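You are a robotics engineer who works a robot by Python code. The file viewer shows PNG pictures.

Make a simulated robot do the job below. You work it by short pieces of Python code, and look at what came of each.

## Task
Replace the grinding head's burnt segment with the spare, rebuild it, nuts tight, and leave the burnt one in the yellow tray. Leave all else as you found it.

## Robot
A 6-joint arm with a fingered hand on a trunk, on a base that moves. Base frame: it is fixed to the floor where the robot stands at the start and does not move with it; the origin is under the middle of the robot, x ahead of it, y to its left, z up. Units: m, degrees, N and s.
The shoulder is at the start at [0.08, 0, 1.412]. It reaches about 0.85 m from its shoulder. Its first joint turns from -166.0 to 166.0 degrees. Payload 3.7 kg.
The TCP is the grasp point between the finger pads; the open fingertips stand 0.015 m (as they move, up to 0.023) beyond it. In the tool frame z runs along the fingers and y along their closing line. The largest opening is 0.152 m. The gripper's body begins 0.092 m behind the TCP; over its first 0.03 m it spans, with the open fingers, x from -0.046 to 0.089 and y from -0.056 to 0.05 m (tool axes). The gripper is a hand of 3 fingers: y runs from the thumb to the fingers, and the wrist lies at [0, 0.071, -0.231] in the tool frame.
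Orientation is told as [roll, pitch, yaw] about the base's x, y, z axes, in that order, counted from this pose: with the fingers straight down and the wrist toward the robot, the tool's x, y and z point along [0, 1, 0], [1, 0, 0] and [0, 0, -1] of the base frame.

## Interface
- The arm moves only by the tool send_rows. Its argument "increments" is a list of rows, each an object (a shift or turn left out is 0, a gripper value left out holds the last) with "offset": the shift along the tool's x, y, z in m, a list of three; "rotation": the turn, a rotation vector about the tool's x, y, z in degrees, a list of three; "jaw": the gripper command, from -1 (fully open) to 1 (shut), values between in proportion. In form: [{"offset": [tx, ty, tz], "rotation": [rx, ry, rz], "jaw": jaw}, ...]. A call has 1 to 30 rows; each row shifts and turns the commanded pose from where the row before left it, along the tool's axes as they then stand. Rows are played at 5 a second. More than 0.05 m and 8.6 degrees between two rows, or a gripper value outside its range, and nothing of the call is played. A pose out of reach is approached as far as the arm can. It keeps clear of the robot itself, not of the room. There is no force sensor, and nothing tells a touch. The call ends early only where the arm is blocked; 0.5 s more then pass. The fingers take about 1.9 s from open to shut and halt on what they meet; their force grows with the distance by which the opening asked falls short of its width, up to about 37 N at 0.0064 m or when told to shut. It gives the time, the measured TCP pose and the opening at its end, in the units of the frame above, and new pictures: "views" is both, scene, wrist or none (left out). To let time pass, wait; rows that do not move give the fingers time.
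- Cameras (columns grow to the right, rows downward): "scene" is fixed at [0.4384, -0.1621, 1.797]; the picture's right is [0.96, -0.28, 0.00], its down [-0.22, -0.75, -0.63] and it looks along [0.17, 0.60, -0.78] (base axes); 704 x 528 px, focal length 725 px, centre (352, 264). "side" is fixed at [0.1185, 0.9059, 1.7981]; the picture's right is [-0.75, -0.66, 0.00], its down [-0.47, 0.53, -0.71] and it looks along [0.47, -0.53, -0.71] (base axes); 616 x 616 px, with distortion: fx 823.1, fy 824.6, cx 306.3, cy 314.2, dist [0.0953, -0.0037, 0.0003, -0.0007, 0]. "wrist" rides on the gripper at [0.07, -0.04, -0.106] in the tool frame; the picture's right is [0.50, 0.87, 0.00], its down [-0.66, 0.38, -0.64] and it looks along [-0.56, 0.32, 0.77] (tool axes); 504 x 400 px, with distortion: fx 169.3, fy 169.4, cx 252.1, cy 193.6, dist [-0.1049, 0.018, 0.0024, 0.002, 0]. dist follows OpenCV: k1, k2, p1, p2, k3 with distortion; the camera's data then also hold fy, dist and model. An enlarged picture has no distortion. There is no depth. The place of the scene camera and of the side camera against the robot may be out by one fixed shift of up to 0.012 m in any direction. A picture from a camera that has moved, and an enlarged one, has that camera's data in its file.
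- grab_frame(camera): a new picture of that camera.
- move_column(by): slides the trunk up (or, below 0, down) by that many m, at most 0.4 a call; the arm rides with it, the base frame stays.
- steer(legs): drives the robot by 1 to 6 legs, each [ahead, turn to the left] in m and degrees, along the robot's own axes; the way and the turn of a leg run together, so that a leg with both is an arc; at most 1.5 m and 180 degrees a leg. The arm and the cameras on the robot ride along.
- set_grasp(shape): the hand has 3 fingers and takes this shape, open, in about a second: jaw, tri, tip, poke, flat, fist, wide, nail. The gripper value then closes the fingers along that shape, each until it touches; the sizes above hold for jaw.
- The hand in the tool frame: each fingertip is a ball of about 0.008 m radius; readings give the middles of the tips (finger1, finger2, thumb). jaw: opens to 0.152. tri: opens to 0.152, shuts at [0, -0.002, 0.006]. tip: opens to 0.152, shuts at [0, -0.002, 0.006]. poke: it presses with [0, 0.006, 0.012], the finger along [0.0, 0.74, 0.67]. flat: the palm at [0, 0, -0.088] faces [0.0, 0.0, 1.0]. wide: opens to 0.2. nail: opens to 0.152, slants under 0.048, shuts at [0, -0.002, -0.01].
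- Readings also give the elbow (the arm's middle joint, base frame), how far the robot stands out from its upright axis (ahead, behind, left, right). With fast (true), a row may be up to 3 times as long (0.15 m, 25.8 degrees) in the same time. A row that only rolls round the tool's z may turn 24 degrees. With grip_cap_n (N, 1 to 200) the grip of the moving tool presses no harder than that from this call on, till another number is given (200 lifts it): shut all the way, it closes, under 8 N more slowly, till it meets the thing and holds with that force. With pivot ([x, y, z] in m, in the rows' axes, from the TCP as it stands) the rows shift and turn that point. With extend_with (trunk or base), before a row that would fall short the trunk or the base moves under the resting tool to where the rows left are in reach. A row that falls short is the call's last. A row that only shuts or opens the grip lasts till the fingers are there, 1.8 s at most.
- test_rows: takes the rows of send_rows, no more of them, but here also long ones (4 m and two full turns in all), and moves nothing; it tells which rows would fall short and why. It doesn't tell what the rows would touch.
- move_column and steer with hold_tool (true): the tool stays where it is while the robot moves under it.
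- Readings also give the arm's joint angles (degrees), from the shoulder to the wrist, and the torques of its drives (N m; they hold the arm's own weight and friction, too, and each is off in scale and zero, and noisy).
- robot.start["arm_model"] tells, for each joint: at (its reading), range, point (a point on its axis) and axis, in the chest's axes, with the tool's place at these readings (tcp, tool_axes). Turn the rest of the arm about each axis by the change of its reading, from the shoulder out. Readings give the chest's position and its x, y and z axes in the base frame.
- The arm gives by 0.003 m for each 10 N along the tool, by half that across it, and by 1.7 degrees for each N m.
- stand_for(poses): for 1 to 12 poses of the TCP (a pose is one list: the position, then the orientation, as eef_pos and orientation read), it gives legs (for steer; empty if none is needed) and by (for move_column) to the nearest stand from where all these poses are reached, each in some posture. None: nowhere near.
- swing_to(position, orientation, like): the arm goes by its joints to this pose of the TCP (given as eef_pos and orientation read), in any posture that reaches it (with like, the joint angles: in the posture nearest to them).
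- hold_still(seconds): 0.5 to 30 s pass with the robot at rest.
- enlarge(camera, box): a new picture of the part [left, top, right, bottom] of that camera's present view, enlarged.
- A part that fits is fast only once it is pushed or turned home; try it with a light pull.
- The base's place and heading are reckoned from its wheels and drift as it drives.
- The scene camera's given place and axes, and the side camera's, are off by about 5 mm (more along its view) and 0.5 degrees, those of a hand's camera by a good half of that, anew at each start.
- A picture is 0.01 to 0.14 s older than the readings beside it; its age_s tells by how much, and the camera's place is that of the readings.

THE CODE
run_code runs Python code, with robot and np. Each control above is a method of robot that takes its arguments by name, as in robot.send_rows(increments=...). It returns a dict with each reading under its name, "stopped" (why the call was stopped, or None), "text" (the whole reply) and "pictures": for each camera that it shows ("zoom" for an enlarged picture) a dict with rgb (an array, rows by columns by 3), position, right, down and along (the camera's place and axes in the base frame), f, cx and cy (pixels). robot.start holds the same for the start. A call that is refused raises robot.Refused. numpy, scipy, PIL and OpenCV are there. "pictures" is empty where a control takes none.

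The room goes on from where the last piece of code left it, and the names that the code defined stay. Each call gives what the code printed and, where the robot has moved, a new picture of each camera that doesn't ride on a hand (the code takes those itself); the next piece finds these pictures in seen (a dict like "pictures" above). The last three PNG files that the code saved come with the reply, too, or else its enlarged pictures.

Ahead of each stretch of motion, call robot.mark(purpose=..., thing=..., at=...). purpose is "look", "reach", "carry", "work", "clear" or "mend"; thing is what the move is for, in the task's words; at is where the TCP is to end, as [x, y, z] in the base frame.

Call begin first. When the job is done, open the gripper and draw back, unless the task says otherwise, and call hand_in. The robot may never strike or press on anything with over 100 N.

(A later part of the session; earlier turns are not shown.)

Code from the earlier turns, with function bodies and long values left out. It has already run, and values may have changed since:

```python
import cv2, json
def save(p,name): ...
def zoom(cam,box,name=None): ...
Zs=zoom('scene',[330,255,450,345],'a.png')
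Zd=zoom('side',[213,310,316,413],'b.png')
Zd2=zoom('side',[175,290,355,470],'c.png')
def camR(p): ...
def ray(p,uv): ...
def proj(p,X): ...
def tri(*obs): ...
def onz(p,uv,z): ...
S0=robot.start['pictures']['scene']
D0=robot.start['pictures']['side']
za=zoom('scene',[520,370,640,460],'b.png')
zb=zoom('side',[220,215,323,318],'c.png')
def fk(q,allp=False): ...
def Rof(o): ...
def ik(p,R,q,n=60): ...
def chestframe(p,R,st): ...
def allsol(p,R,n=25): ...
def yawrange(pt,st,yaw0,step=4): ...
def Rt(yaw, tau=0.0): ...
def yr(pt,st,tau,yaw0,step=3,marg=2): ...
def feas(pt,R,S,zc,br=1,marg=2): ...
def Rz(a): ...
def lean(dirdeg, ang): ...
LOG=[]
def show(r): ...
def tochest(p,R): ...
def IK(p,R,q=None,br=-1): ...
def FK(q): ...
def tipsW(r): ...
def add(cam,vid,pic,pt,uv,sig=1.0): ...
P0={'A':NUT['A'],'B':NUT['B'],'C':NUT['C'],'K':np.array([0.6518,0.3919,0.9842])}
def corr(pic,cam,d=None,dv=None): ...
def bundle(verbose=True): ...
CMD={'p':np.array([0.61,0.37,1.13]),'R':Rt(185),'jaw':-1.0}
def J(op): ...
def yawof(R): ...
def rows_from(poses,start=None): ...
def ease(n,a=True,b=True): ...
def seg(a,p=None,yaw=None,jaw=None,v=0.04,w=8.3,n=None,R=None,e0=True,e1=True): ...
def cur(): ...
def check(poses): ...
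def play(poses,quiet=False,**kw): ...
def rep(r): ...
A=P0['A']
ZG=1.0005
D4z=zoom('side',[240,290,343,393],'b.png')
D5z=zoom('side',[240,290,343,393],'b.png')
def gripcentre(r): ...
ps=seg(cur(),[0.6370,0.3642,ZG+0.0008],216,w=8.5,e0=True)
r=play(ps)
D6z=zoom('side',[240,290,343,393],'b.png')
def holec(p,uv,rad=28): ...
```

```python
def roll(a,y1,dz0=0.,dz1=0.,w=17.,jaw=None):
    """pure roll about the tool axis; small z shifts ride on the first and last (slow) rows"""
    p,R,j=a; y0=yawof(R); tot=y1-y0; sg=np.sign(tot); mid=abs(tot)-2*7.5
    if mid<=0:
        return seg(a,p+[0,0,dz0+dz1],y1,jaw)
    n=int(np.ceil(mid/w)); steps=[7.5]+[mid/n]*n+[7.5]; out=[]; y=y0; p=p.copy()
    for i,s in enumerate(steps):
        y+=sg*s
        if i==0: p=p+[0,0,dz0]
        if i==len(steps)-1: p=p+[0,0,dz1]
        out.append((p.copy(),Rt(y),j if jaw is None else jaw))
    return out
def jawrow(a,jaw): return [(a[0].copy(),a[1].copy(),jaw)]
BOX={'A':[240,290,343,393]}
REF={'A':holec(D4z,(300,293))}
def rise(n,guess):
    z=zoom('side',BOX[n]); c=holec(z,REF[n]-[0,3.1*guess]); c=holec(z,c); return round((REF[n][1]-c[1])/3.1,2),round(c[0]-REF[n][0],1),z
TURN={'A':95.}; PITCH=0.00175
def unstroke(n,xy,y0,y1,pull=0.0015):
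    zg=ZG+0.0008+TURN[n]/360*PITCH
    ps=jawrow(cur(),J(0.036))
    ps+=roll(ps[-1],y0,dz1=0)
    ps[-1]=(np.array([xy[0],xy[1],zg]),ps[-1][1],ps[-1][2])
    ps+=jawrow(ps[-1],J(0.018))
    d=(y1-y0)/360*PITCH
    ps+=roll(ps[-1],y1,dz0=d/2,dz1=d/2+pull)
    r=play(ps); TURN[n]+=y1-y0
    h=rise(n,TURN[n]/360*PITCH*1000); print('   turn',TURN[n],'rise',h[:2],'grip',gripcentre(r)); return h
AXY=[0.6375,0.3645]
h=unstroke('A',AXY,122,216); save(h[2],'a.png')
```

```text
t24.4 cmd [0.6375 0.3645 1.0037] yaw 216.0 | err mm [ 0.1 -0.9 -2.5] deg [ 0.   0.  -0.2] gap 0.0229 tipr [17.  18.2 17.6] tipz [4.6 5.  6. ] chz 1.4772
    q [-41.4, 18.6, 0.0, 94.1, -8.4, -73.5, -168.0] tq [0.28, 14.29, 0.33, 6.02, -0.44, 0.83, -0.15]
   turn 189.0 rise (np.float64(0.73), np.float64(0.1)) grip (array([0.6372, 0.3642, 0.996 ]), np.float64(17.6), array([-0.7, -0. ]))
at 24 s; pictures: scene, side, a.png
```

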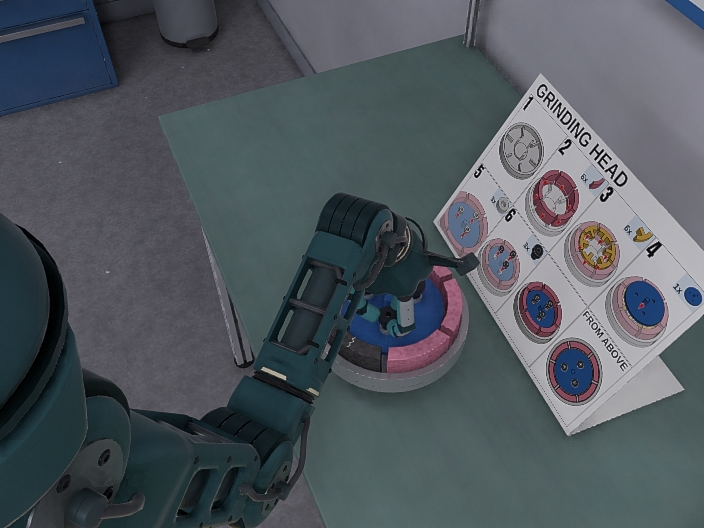

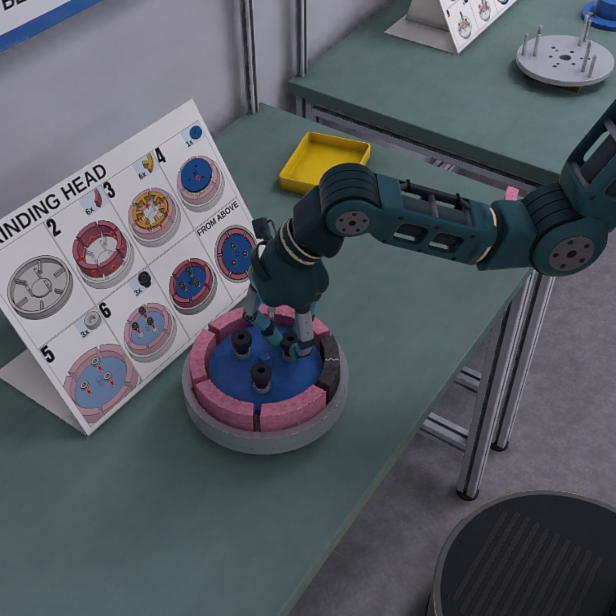

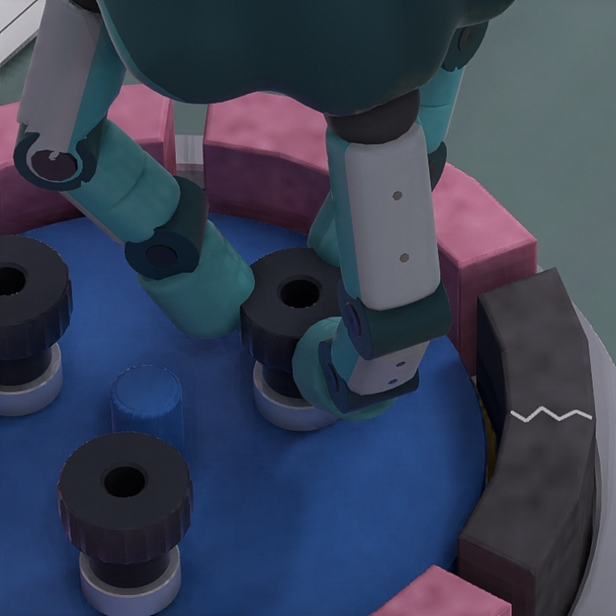

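```python
PITCH=0.00135
for k in range(5):
    h=unstroke('A',AXY,122,216,pull=0.0012)
    if h[0]>TURN['A']/360*PITCH*1000+0.7 or abs(h[1])>2: print('free?'); break
save(h[2],'a.png'); zoom('wrist',[202,120,302,199],'b.png')
```

```text
t30.3 cmd [0.6375 0.3645 1.0036] yaw 216.0 | err mm [-0.8 -0.4 -1. ] deg [ 0.  -0.2 -0.1] gap 0.0239 tipr [17.5 18.4 17.7] tipz [4.3 6.1 4.3] chz 1.4758
    q [-41.4, 18.6, 0.0, 94.2, -8.3, -73.4, -168.0] tq [0.01, 14.01, 0.56, 5.92, -0.12, 1.32, 0.07]
   turn 283.0 rise (np.float64(1.0), np.float64(0.2)) grip (array([0.6363, 0.3645, 0.9977]), np.float64(17.9), array([-0.6,  0.1]))
t35.8 cmd [0.6375 0.3645 1.0039] yaw 216.0 | err mm [-0.7 -0.2 -1.4] deg [-0.4 -0.2 -0.1] gap 0.0261 tipr [17.1 18.1 17.6] tipz [4.3 4.8 3.9] chz 1.4764
    q [-41.6, 18.8, 0.0, 94.1, -8.8, -73.8, -168.0] tq [0.02, 13.88, 0.36, 5.14, -0.63, 0.57, -0.16]
   turn 377.0 rise (np.float64(1.4), np.float64(0.3)) grip (array([0.6365, 0.3648, 0.9982]), np.float64(17.6), array([-0.6, -0. ]))
t41.1 cmd [0.6375 0.3645 1.0043] yaw 216.0 | err mm [2.3 1.4 0.3] deg [-0.3 -0.3  0.2] gap 0.0265 tipr [19.  19.1 17.3] tipz [5.6 3.9 3.6] chz 1.4763
    q [-41.6, 18.8, 0.0, 94.2, -8.6, -73.7, -168.2] tq [-0.05, 12.36, 0.3, 5.42, -0.31, -0.04, -0.09]
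   turn 471.0 rise (np.float64(1.72), np.float64(0.3)) grip (array([0.6389, 0.3652, 1.0002]), np.float64(18.5), array([-0. ,  1.2]))
t46.3 cmd [0.6375 0.3645 1.0046] yaw 216.0 | err mm [ 2.2  0.9 -1.2] deg [-0.2 -0.2 -0.1] gap 0.0256 tipr [18.  19.7 17.3] tipz [4.9 5.  3.6] chz 1.4777
    q [-41.7, 18.8, 0.0, 94.3, -8.9, -73.9, -168.0] tq [0.08, 12.43, 0.3, 5.24, -0.11, -0.48, -0.04]
   turn 565.0 rise (np.float64(1.99), np.float64(0.2)) grip (array([0.6384, 0.3655, 0.9989]), np.float64(18.4), array([-0.9,  1. ]))
t51.5 cmd [0.6375 0.3645 1.005 ] yaw 216.0 | err mm [ 2.2 -0.8 -0.7] deg [-0.  -0.1 -0. ] gap 0.0249 tipr [18.  19.7 17.3] tipz [4.3 5.  3.6] chz 1.4776
    q [-41.4, 18.8, 0.0, 94.5, -8.3, -73.7, -168.3] tq [-0.07, 13.17, 0.27, 5.96, 0.15, 0.42, 0.02]
   turn 659.0 rise (np.float64(2.32), np.float64(0.3)) grip (array([0.6384, 0.3638, 1.    ]), np.float64(18.4), array([-0.9,  1. ]))
at 51 s; pictures: scene, side, a.png, b.png
```

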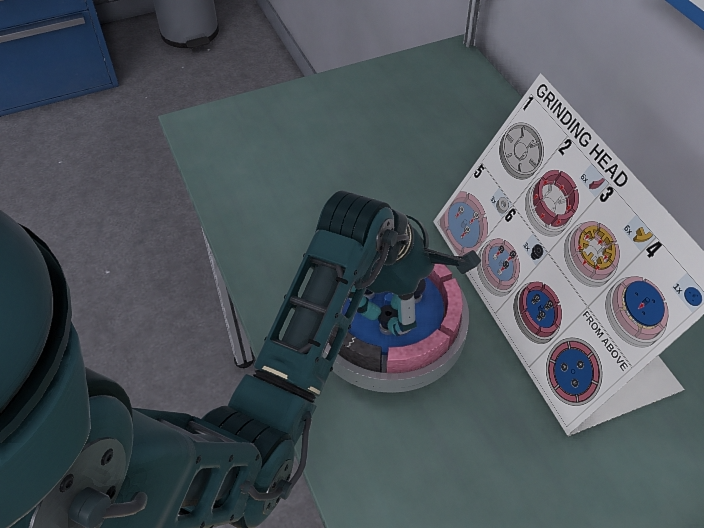

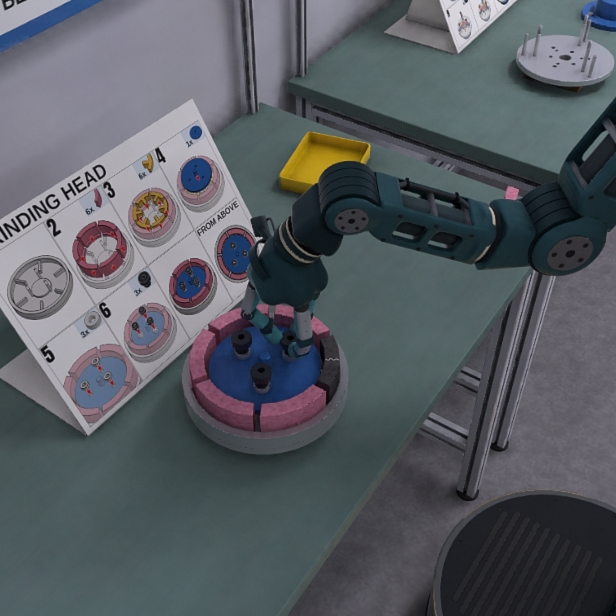

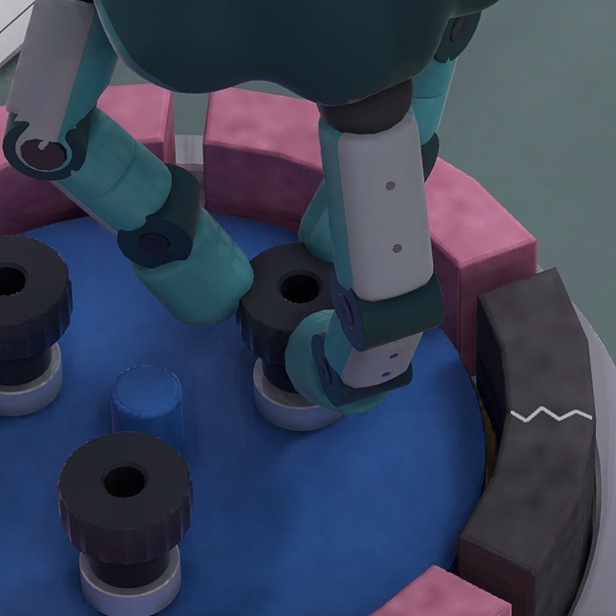

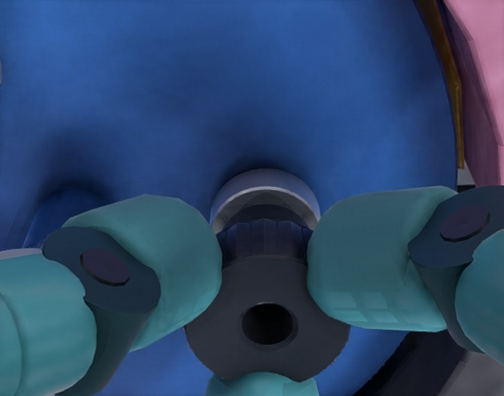

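```python
PITCH=0.00125; ZG=0.9985
for k in range(6):
    h=unstroke('A',AXY,121,218,pull=0.0015)
    if h[0]>TURN['A']/360*PITCH*1000+0.55 or abs(h[1])>2: print('free?'); break
save(h[2],'a.png'); zoom('wrist',[202,120,302,199],'b.png')
```

```text
t57.1 cmd [0.6375 0.3645 1.0034] yaw 218.0 | err mm [ 2.8 -0.8 -0. ] deg [-0.1 -0.1  0.3] gap 0.0228 tipr [17.4 19.9 17.1] tipz [5.  6.  4.5] chz 1.4765
    q [-41.0, 18.8, 0.0, 94.1, -6.6, -73.3, -170.7] tq [-0.28, 12.71, 0.26, 4.88, 0.35, 0.3, 0.06]
   turn 756.0 rise (np.float64(2.68), np.float64(0.3)) grip (array([0.6386, 0.3642, 0.9982]), np.float64(18.1), array([-1.4,  1. ]))
t62.5 cmd [0.6375 0.3645 1.0038] yaw 218.0 | err mm [ 2.5 -1.1 -0.6] deg [-0.1 -0.3  0.1] gap 0.0229 tipr [17.4 19.9 17.1] tipz [5.  6.  4.5] chz 1.4758
    q [-41.1, 18.6, 0.0, 94.3, -7.0, -73.3, -170.6] tq [-0.2, 13.51, -0.02, 6.21, -0.21, 0.68, -0.09]
   turn 853.0 rise (np.float64(3.0), np.float64(0.3)) grip (array([0.6384, 0.3639, 0.998 ]), np.float64(18.1), array([-1.4,  1. ]))
t67.7 cmd [0.6375 0.3645 1.0041] yaw 218.0 | err mm [ 3.1 -1.  -0.4] deg [ 0.3 -0.3  0.2] gap 0.0235 tipr [17.2 19.6 15.3] tipz [4.3 5.5 4.6] chz 1.4758
    q [-40.9, 18.5, 0.0, 94.6, -6.5, -73.1, -170.7] tq [0.18, 12.22, 0.27, 5.97, 0.25, 0.21, 0.04]
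   turn 950.0 rise (np.float64(3.34), np.float64(0.2)) grip (array([0.6381, 0.3633, 0.9989]), np.float64(17.4), array([-1.4,  2.1]))
t73.2 cmd [0.6375 0.3645 1.0044] yaw 218.0 | err mm [ 1.4  0.4 -0.3] deg [-0.1 -0.3  0.4] gap 0.0238 tipr [18.3 19.3 17.5] tipz [4.9 6.4 5.7] chz 1.4758
    q [-41.1, 18.7, 0.0, 94.4, -6.8, -73.3, -170.7] tq [-0.39, 13.58, 0.63, 5.74, 0.37, 0.98, 0.13]
   turn 1047.0 rise (np.float64(3.65), np.float64(0.1)) grip (array([0.6379, 0.3648, 0.9984]), np.float64(18.4), array([-0.5,  0.9]))
t78.7 cmd [0.6375 0.3645 1.0048] yaw 218.0 | err mm [ 0.1 -1.  -1. ] deg [-0.2 -0.1  0.2] gap 0.0246 tipr [17.7 18.8 17.5] tipz [4.8 5.2 5.2] chz 1.4757
    q [-41.1, 18.6, 0.0, 94.7, -6.7, -73.8, -170.7] tq [-0.19, 15.82, 0.3, 6.19, 0.07, 1.27, 0.06]
   turn 1144.0 rise (np.float64(4.01), np.float64(0.1)) grip (array([0.6368, 0.3637, 0.9987]), np.float64(18.0), array([-0.7,  0.5]))
t84.2 cmd [0.6375 0.3645 1.0051] yaw 218.0 | err mm [ 0.9 -1.2 -0.2] deg [-0.3 -0.1  0.4] gap 0.0259 tipr [16.1 18.8 17.5] tipz [4.1 5.2 5.2] chz 1.4766
    q [-41.1, 18.7, 0.0, 94.6, -6.8, -73.8, -170.7] tq [-0.03, 15.31, 0.74, 5.85, -0.09, 1.44, 0.02]
   turn 1241.0 rise (np.float64(4.33), np.float64(0.1)) grip (array([0.6375, 0.3645, 1.0001]), np.float64(17.5), array([-1.5, -0. ]))
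at 84 s; pictures: scene, side, a.png, b.png
```

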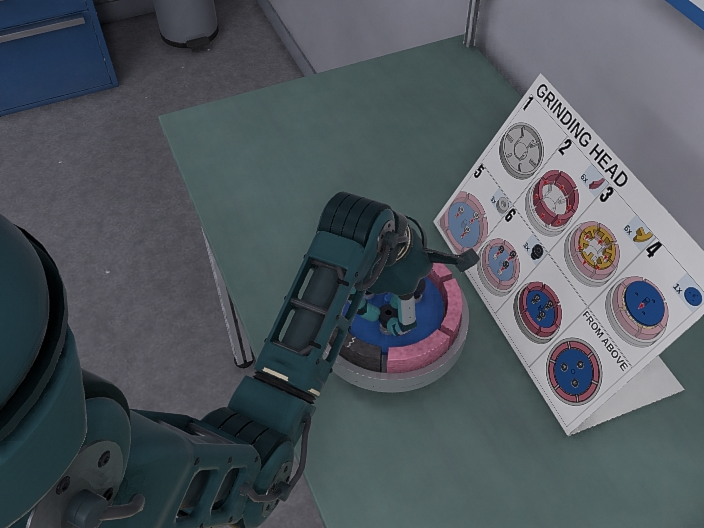

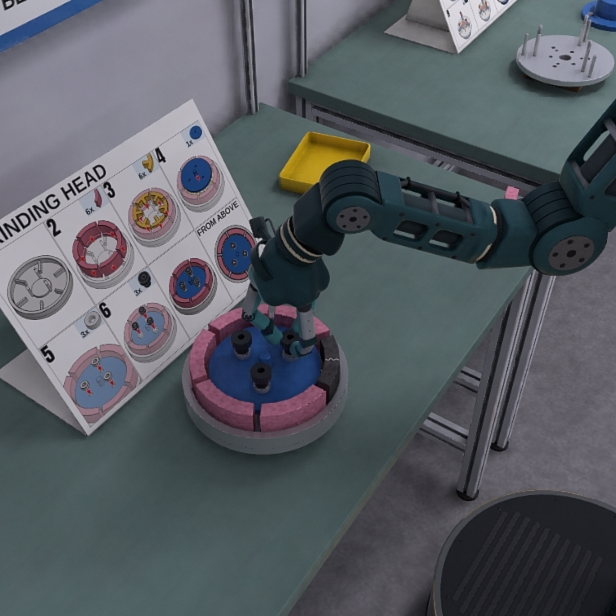

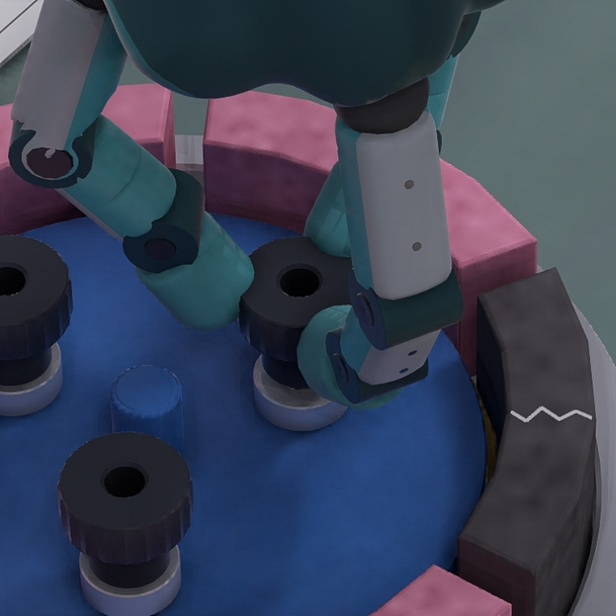

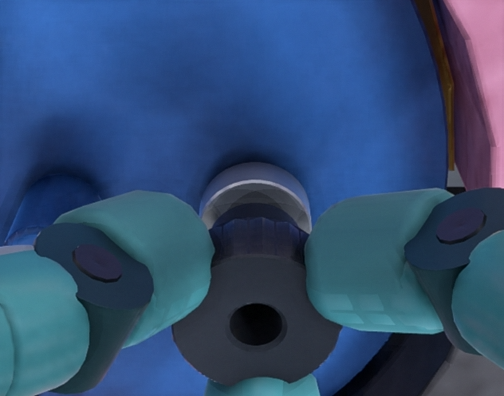

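```python
for k in range(7):
    h=unstroke('A',AXY,121,217,pull=0.0015)
    if abs(h[0]-TURN['A']/360*PITCH*1000)>0.3 or abs(h[1])>1.5: print('free?'); break
save(h[2],'a.png'); zoom('wrist',[202,120,302,199],'b.png')
```

```text
t89.6 cmd [0.6375 0.3645 1.0054] yaw 217.0 | err mm [1.1 0.9 0.5] deg [ 0.2 -0.2  0. ] gap 0.0261 tipr [18.2 18.8 17.1] tipz [4.6 5.2 3.8] chz 1.4764
    q [-41.4, 18.5, 0.0, 95.0, -7.8, -73.7, -169.2] tq [0.41, 12.84, 0.28, 5.59, -0.43, -0.17, -0.16]
   turn 1337.0 rise (np.float64(4.67), np.float64(0.0)) grip (array([0.6377, 0.3652, 1.0014]), np.float64(18.0), array([-0.4,  0.9]))
t94.8 cmd [0.6375 0.3645 1.0058] yaw 217.0 | err mm [ 0.6  0.8 -0.4] deg [-0.2 -0.  -0.4] gap 0.025 tipr [18.2 18.8 18.2] tipz [4.6 5.2 4.5] chz 1.4772
    q [-41.5, 18.9, 0.0, 94.4, -7.9, -74.0, -168.9] tq [0.06, 12.89, 0.78, 5.78, -0.23, 0.44, -0.09]
   turn 1433.0 rise (np.float64(4.99), np.float64(0.1)) grip (array([0.6377, 0.3655, 1.0006]), np.float64(18.4), array([-0.4,  0.2]))
t100.3 cmd [0.6375 0.3645 1.0061] yaw 217.0 | err mm [ 2.1 -0.8  1.4] deg [-0.  -0.1  0.2] gap 0.0248 tipr [16.1 20.7 16.4] tipz [4.1 5.8 2.9] chz 1.4777
    q [-41.2, 19.0, 0.0, 94.8, -7.5, -74.3, -169.4] tq [-0.21, 11.49, 0.23, 4.28, 0.14, 0.38, 0.13]
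   turn 1529.0 rise (np.float64(6.69), np.float64(5.6)) grip (array([0.637 , 0.365 , 1.0032]), np.float64(17.8), array([-2.6,  1.3]))
free?
at 100 s; pictures: scene, side, a.png, b.png
```

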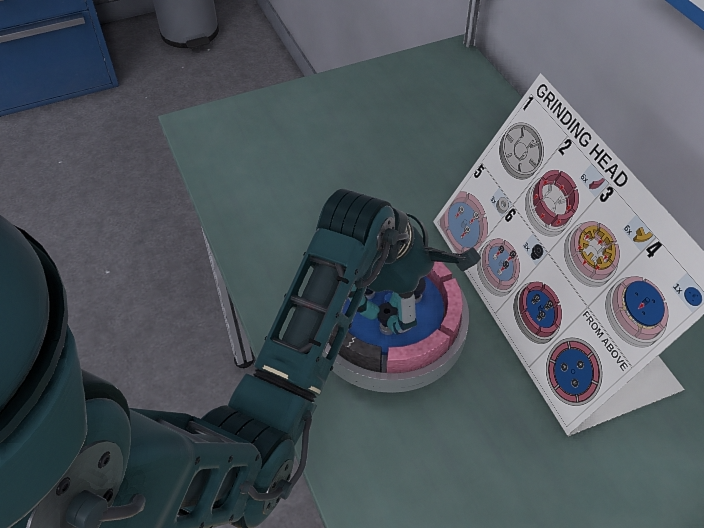

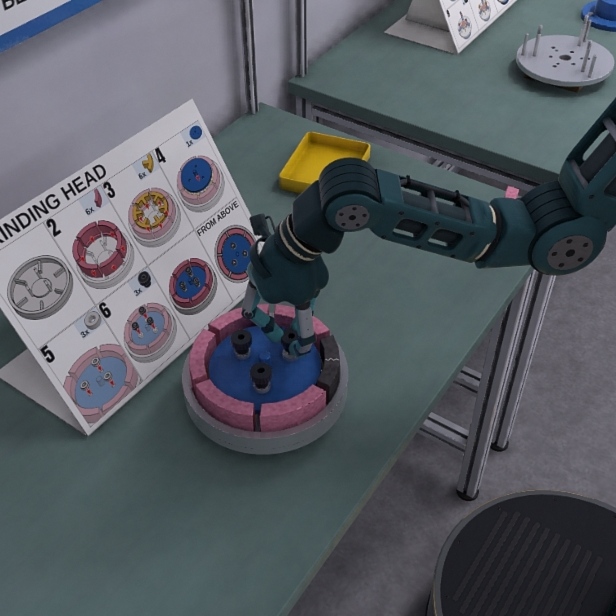

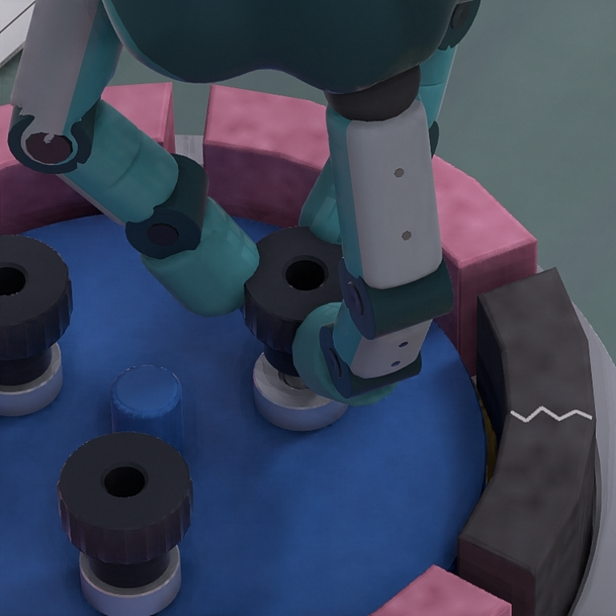

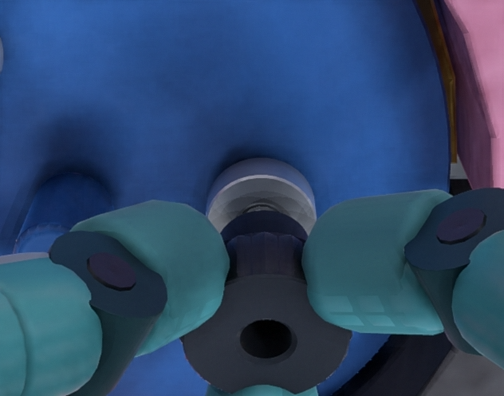

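```python
def circ(c,r,n=90,a0=0,a1=360):
    t=np.radians(np.linspace(a0,a1,n)); return np.c_[c[0]+r*np.cos(t),c[1]+r*np.sin(t),np.full(n,c[2])]
def overlay(pic,cam,curves,scale=2,gain=1.4,crop=None):
    im=np.clip(cv2.resize(pic['rgb'],None,fx=scale,fy=scale,interpolation=cv2.INTER_CUBIC)*gain,0,255).astype(np.uint8).copy()
    cp=corr(pic,cam)
    for c in curves:
        uv=(proj(cp,c)+0.5)*scale-0.5
        for u,v in uv:
            if 0<=u<im.shape[1] and 0<=v<im.shape[0]: cv2.circle(im,(int(round(u)),int(round(v))),1,(255,255,0),-1)
    if crop: im=im[crop[1]*scale:crop[3]*scale,crop[0]*scale:crop[2]*scale]
    return im
cs=lambda p:corr(p,'scene'); cd=lambda p:corr(p,'side'); cw=lambda p:corr(p,'wrist')
print('sheet',tri((cs(za),(278,383)),(cd(zb),(340,316))),tri((cs(za),(283,390)),(cd(zb),(334,325))))
K=P0['K']; cur_=[]
for n in 'ABC':
    c=P0[n]
    cur_+= [circ(c,0.0135,40),circ([c[0],c[1],0.9737],0.011,40),circ([c[0],c[1],0.9657],0.011,40)]
cur_+=[circ([K[0],K[1],0.9657],0.077,150),circ(K,0.0075,30)]
save(overlay(Zs,'scene',cur_),'a.png'); save(overlay(Zd,'side',cur_),'b.png')
c2=[circ([K[0],K[1],z],r_,150) for z,r_ in ((0.884,0.0995),(0.984,0.0995),(0.984,0.0805),(0.955,0.114),(0.925,0.114))]
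save(overlay(Zd2,'side',c2),'c.png')
```

```text
sheet (array([0.8357, 0.1828, 0.8859]), array([-0.0004, -0.0001, -0.0002])) (array([0.8382, 0.1828, 0.881 ]), array([-0.0004, -0.0001, -0.0002]))
at 100 s; pictures: a.png, b.png, c.png
```

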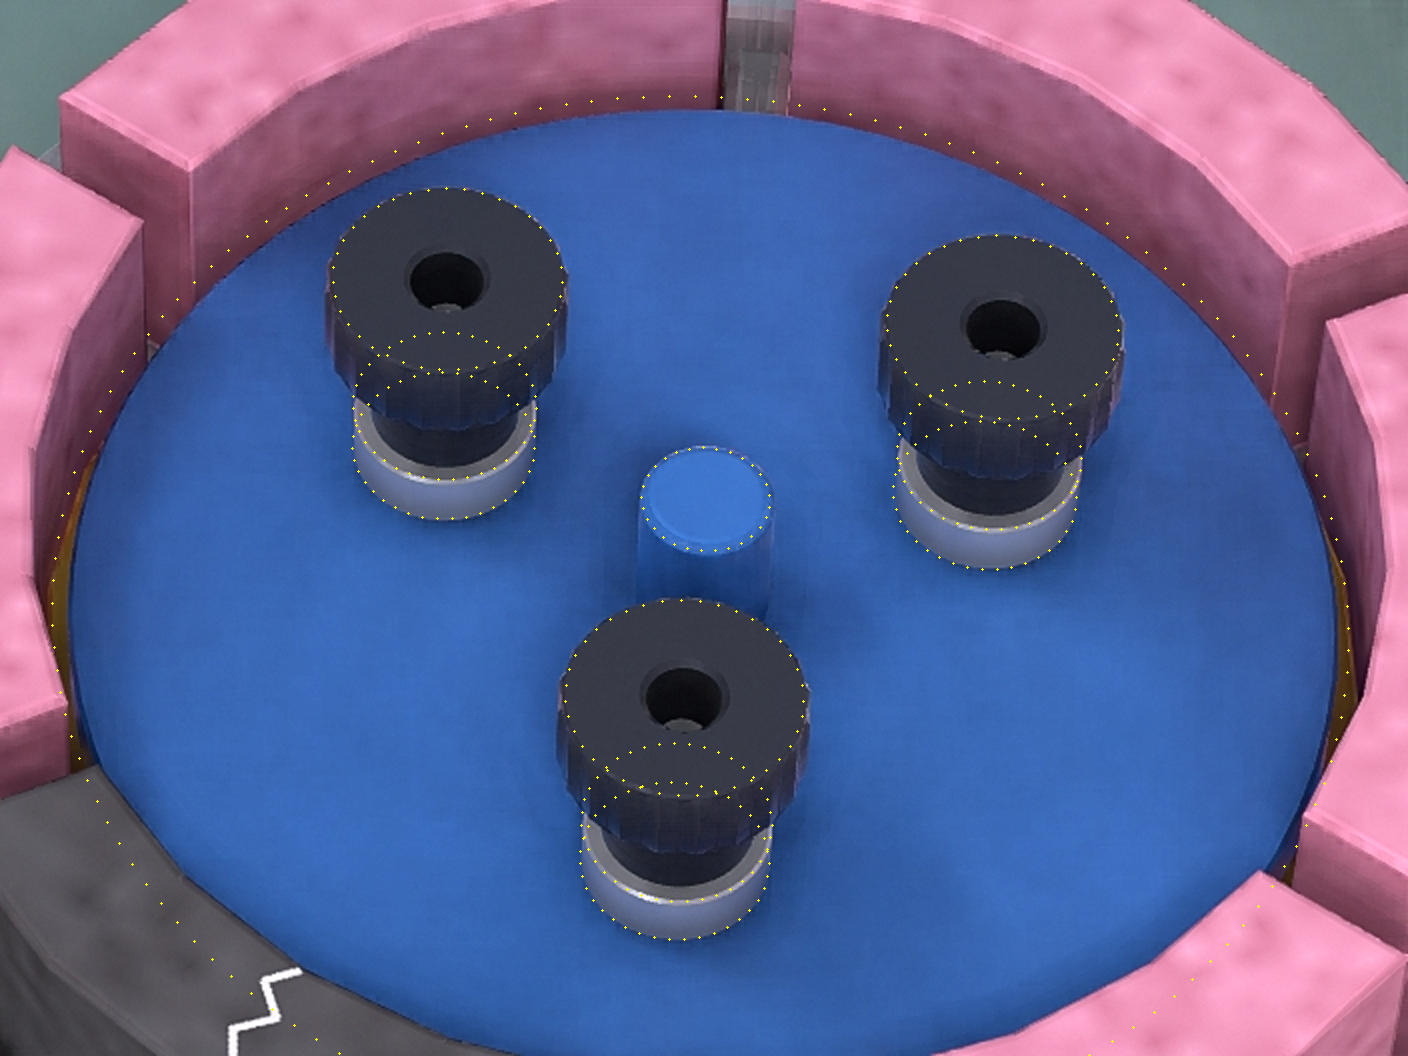

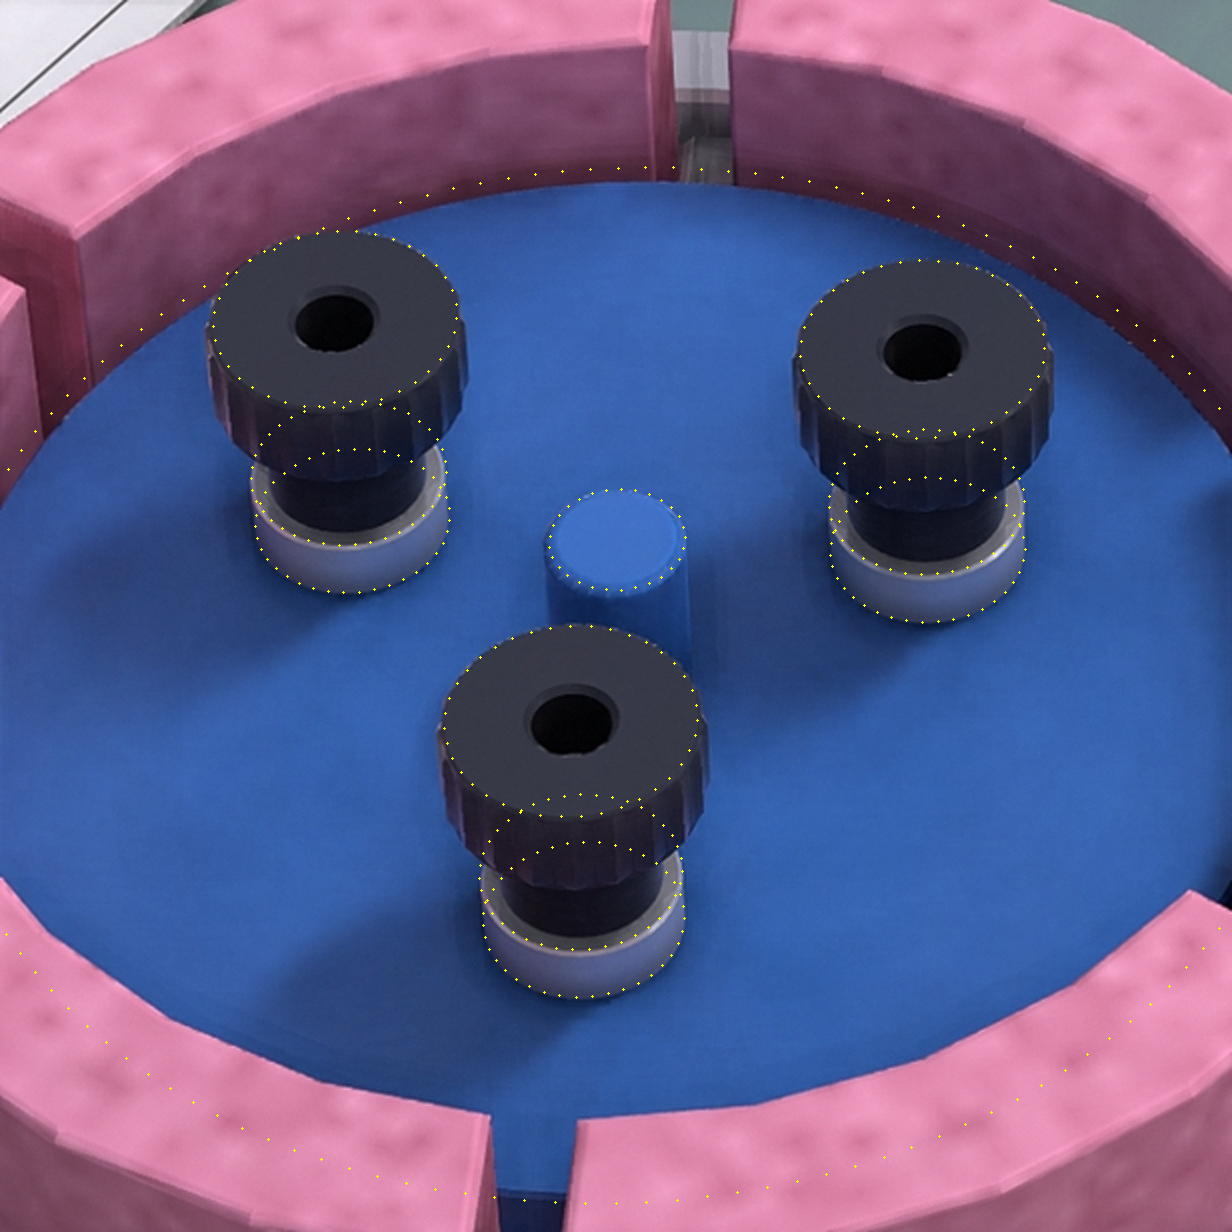

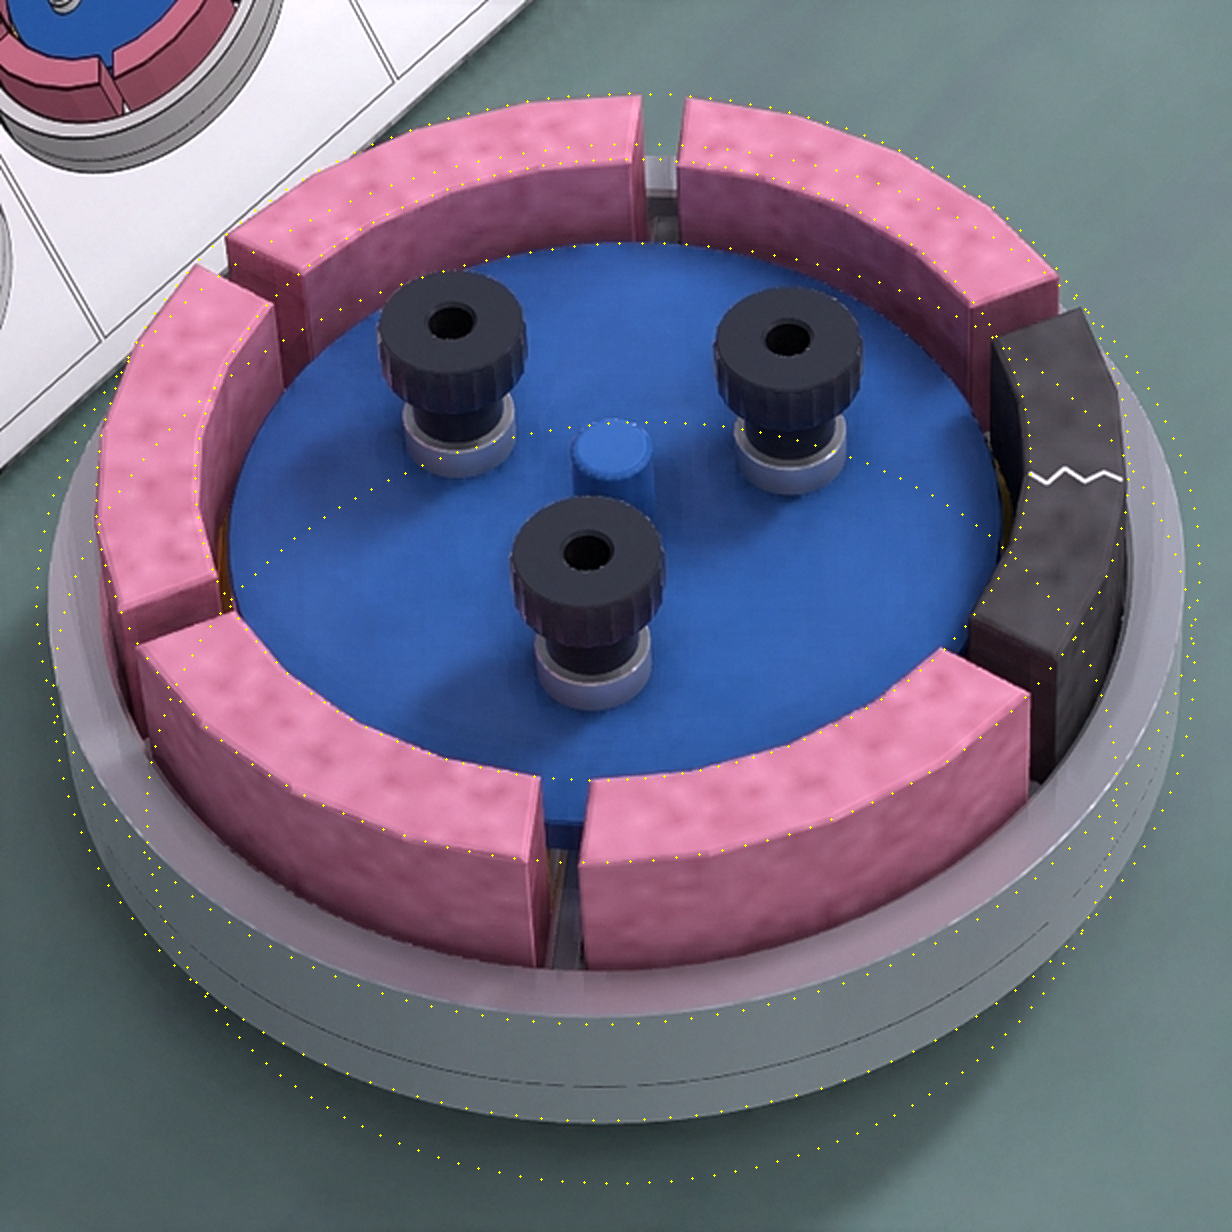

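```python
PARK={'A':np.array([0.585,0.205]),'B':np.array([0.655,0.195]),'C':np.array([0.725,0.19])}
TZ=0.882
robot.mark(purpose='carry',thing='first nut to the table',at=[0.585,0.205,0.907])
ps=seg(cur(),CMD['p']+[0,0,0.022],v=0.006,e1=False)
ps+=seg(ps[-1],CMD['p']+[0,0,0.036],210,v=0.014,e0=False,e1=False)
print(check(ps)); r=play(ps)
zoom('wrist',[202,120,302,199],'a.png'); Dz=zoom('side',[240,270,343,373],'b.png'); Sz=zoom('scene',[330,255,450,345],'c.png')
```

```text
(2.2, 4, array([ -41.,   20.,    0.,   98.,   -7.,  -78., -170.]))
t102.7 cmd [0.6375 0.3645 1.0421] yaw 210.0 | err mm [ 0.4 -0.7  0.2] deg [ 0.  -0.1 -0.1] gap 0.0245 tipr [16.1 20.7 16.4] tipz [4.1 5.8 2.9] chz 1.4777
    q [-42.4, 21.2, 0.0, 99.2, -12.6, -82.1, -163.1] tq [0.15, 11.66, 0.8, 4.47, -0.19, 0.76, -0.05]
at 103 s; pictures: scene, side, a.png, b.png, c.png
```

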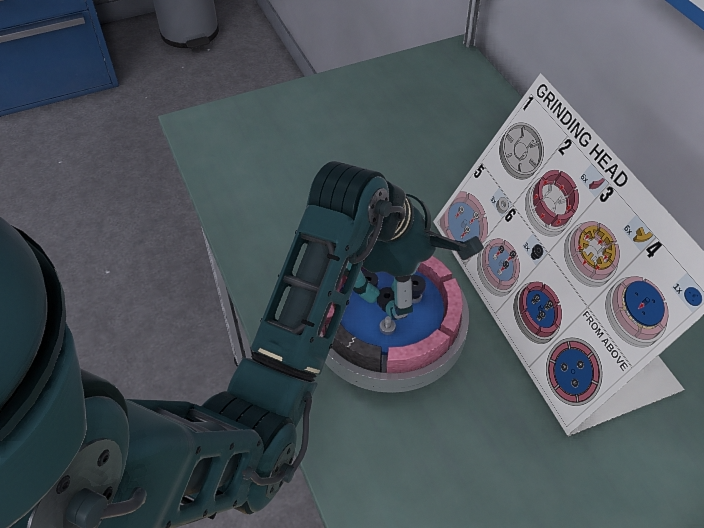

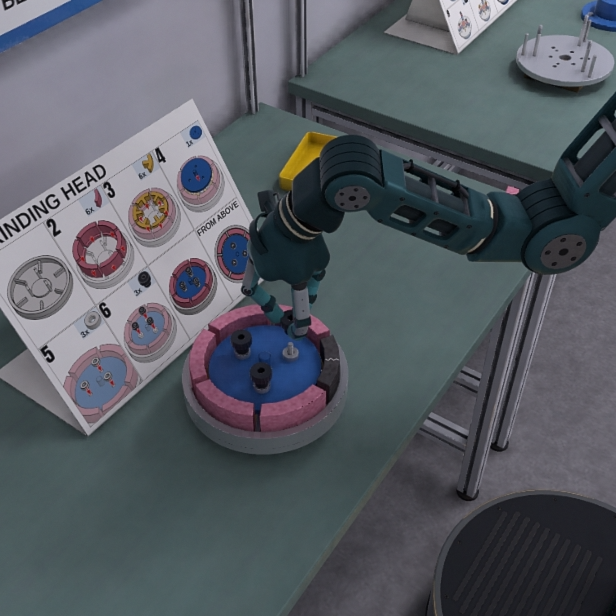

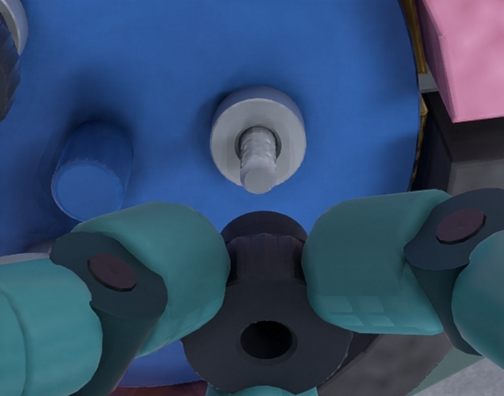

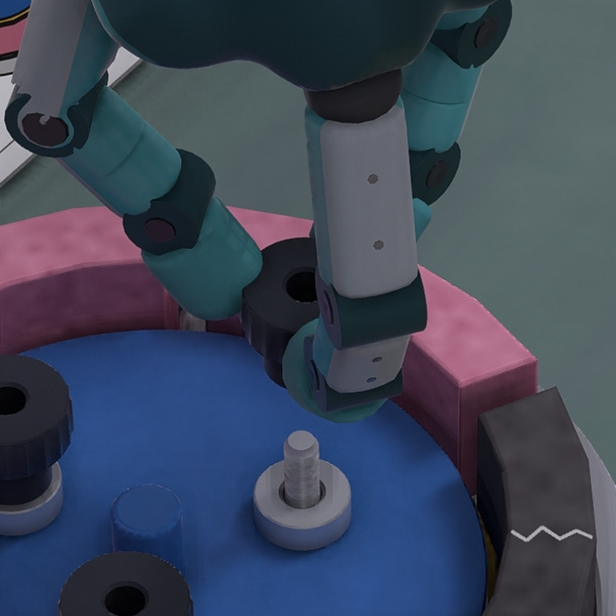

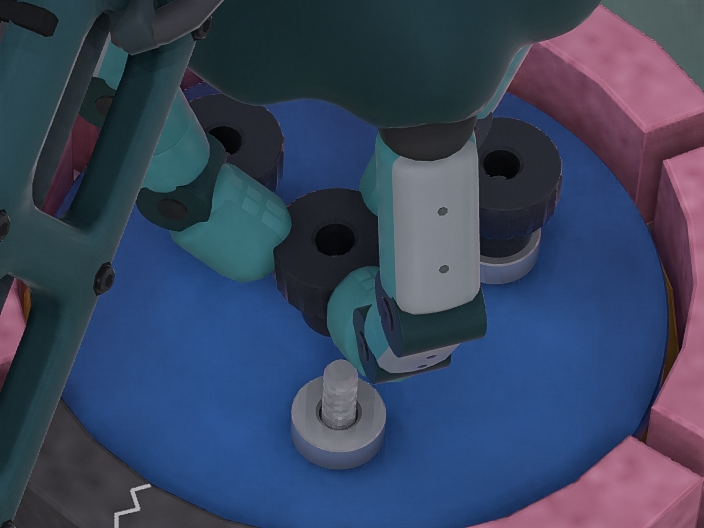

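```python
def path(a,wps,v=0.04,w=8.2,acc=0.012,vend=0.006,v0=0.008,blend=0.03):
    """wps: list of (p,yaw or R,jaw or None); corners are rounded, speed ramps up and down"""
    P=[a[0]]; Y=[yawof(a[1])]; Jw=[a[2]]
    for p,y,j in wps: P.append(np.array(p,float)); Y.append(Y[-1] if y is None else y); Jw.append(Jw[-1] if j is None else j)
    X=np.c_[np.array(P),Y,Jw]; pts=[X[0]]
    for i in range(1,len(X)-1):
        l0=np.linalg.norm(X[i,:3]-X[i-1,:3]); l1=np.linalg.norm(X[i+1,:3]-X[i,:3])
        b=blend[i-1] if isinstance(blend,(list,tuple)) else blend
        f0=min(0.5,b/max(l0,1e-6)); f1=min(0.5,b/max(l1,1e-6))
        s=X[i]+(X[i-1]-X[i])*f0; e=X[i]+(X[i+1]-X[i])*f1
        pts+=list(np.linspace(pts[-1],s,60)[1:])
        pts+=[(1-t)**2*s+2*t*(1-t)*X[i]+t*t*e for t in np.linspace(0,1,60)[1:]]
    pts+=list(np.linspace(pts[-1],X[-1],100)[1:]); pts=np.array(pts)
    d=np.diff(pts,axis=0); ds=np.maximum(np.linalg.norm(d[:,:3],axis=1),np.abs(d[:,3])*v/w); ds=np.maximum(ds,np.abs(d[:,4])*v/0.2)+1e-9
    s=np.r_[0,np.cumsum(ds)]; L=s[-1]; n=1
    while True:
        st=np.array([min(v,v0+acc*i,vend+acc*(n-1-i)) for i in range(n)])
        if st.sum()>=L: break
        n+=1
    ss=np.cumsum(st)*L/st.sum(); out=np.array([np.interp(ss,s,pts[:,k]) for k in range(5)]).T; out[-1]=X[-1]
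    return [(o[:3],Rt(o[3]),float(o[4])) for o in out]
pk=PARK['A']
ps=path(cur(),[([0.60,0.25,1.045],180,None),([pk[0],pk[1],0.99],172,None),([pk[0],pk[1],0.912],170,None)]); print(len(ps),check(ps))
for p,R,j in ps: print(p,round(yawof(R),1))
```

```text
11 (10.0, 0, array([ -42.,   20.,    0.,  100.,  -13.,  -83., -162.]))
[0.6356 0.3588 1.0423] 208.5
[0.6309 0.3444 1.0426] 204.7
[0.6234 0.3215 1.0432] 198.7
[0.614  0.2929 1.0439] 191.2
[0.6045 0.2638 1.0429] 183.7
[0.5948 0.2343 1.0256] 177.2
[0.5877 0.2132 0.9967] 173.4
[0.585  0.205  0.9614] 171.3
[0.585 0.205 0.934] 170.6
[0.585  0.205  0.9175] 170.1
[0.585 0.205 0.912] 170.0
at 103 s; pictures: none, as the robot has not moved
```

```python
r=play(ps)
Wn=zoom('wrist',[202,120,302,199],'a.png')
uv=proj(cs(S0),[[pk[0],pk[1],0.90]])[0]; Sn=zoom('scene',[uv[0]-60,uv[1]-50,uv[0]+60,uv[1]+40],'b.png')
uv=proj(cd(D0),[[pk[0],pk[1],0.90]])[0]; Dn=zoom('side',[uv[0]-52,uv[1]-52,uv[0]+52,uv[1]+52],'c.png')
```

```text
t105.4 cmd [0.585 0.205 0.912] yaw 170.0 | err mm [-1.4 -1.2  0.7] deg [-0.   0.3 -0.2] gap 0.0244 tipr [16.1 20.7 16.4] tipz [4.1 5.8 2.9] chz 1.4777
    q [-36.9, -3.8, 0.0, 103.5, -32.3, -76.1, -124.8] tq [-0.61, 5.27, 0.16, 4.51, -0.53, 0.43, 0.04]
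at 105 s; pictures: scene, side, a.png, b.png, c.png
```

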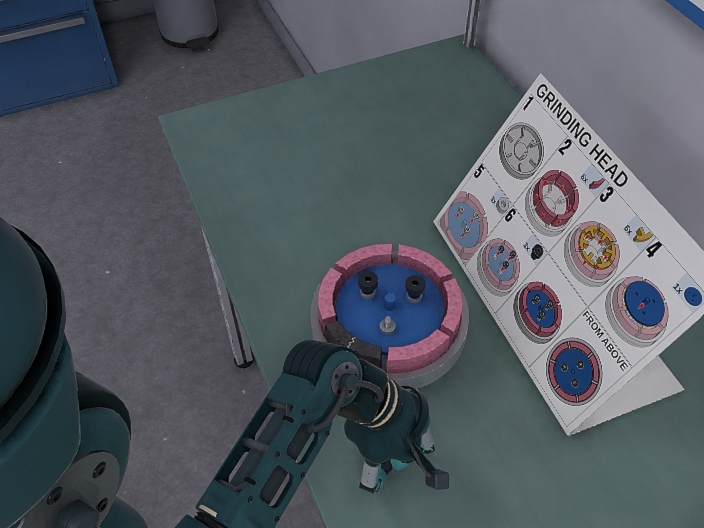

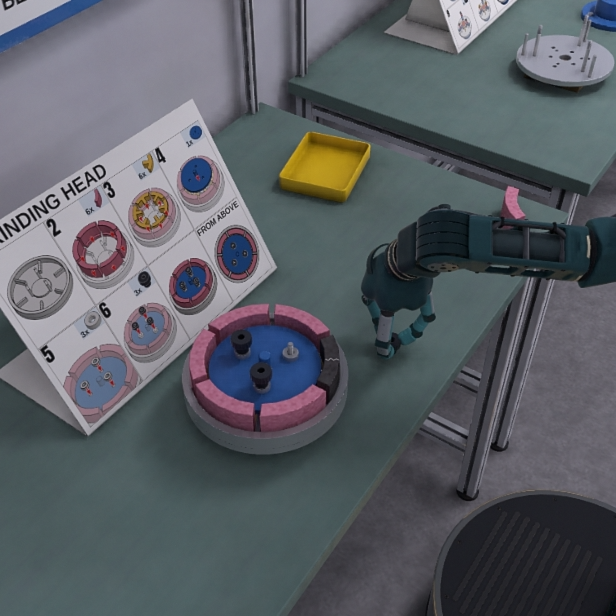

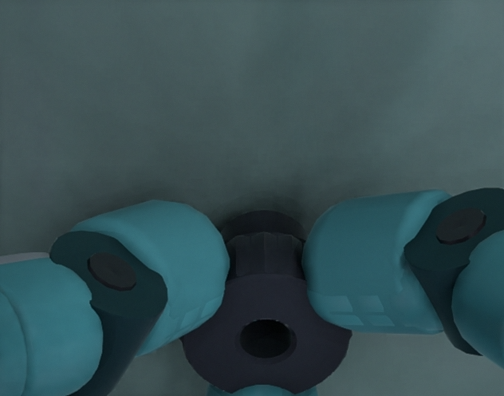

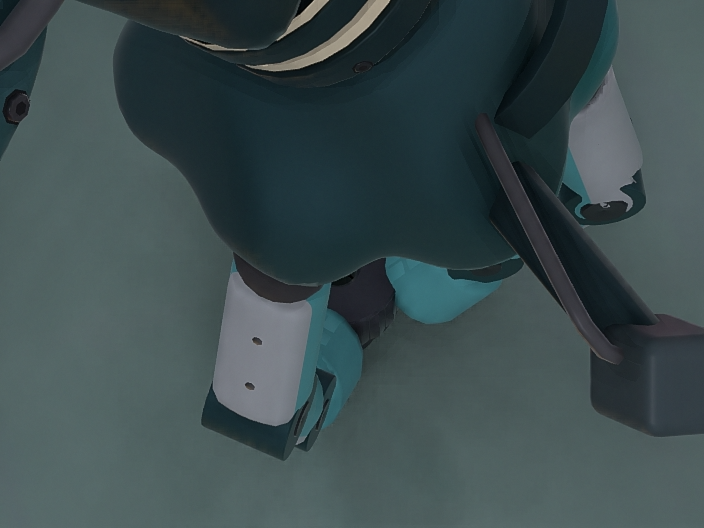

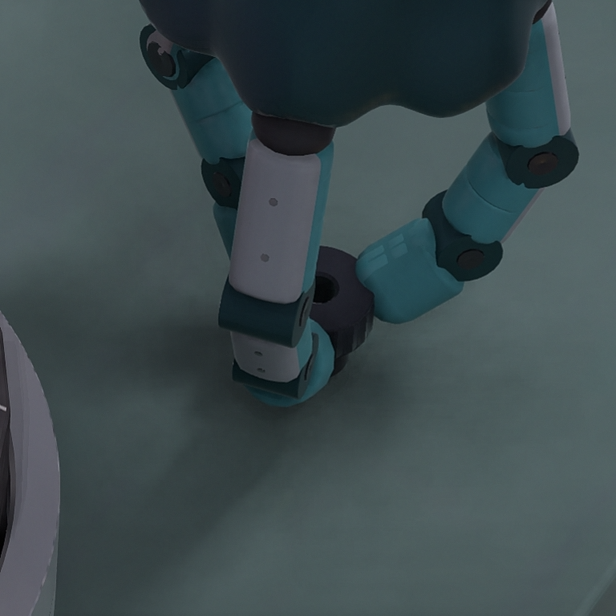

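```python
r=play(seg(cur(),[pk[0],pk[1],0.9065],v=0.003))
Wn2=zoom('wrist',[202,120,302,199],'a.png')
uv=proj(cd(D0),[[pk[0],pk[1],0.90]])[0]; Dn2=zoom('side',[uv[0]-52,uv[1]-52,uv[0]+52,uv[1]+52],'c.png')
```

```text
t106.3 cmd [0.585  0.205  0.9065] yaw 170.0 | err mm [-0.4 -0.7  0.6] deg [ 0.1  0.3 -0.1] gap 0.0243 tipr [16.1 19.4 16.4] tipz [4.1 6.3 2.9] chz 1.4775
    q [-36.9, -3.9, 0.0, 102.5, -32.4, -75.1, -124.2] tq [-0.58, 5.03, 0.76, 3.89, -0.48, 0.3, 0.06]
at 106 s; pictures: scene, side, a.png, c.png
```

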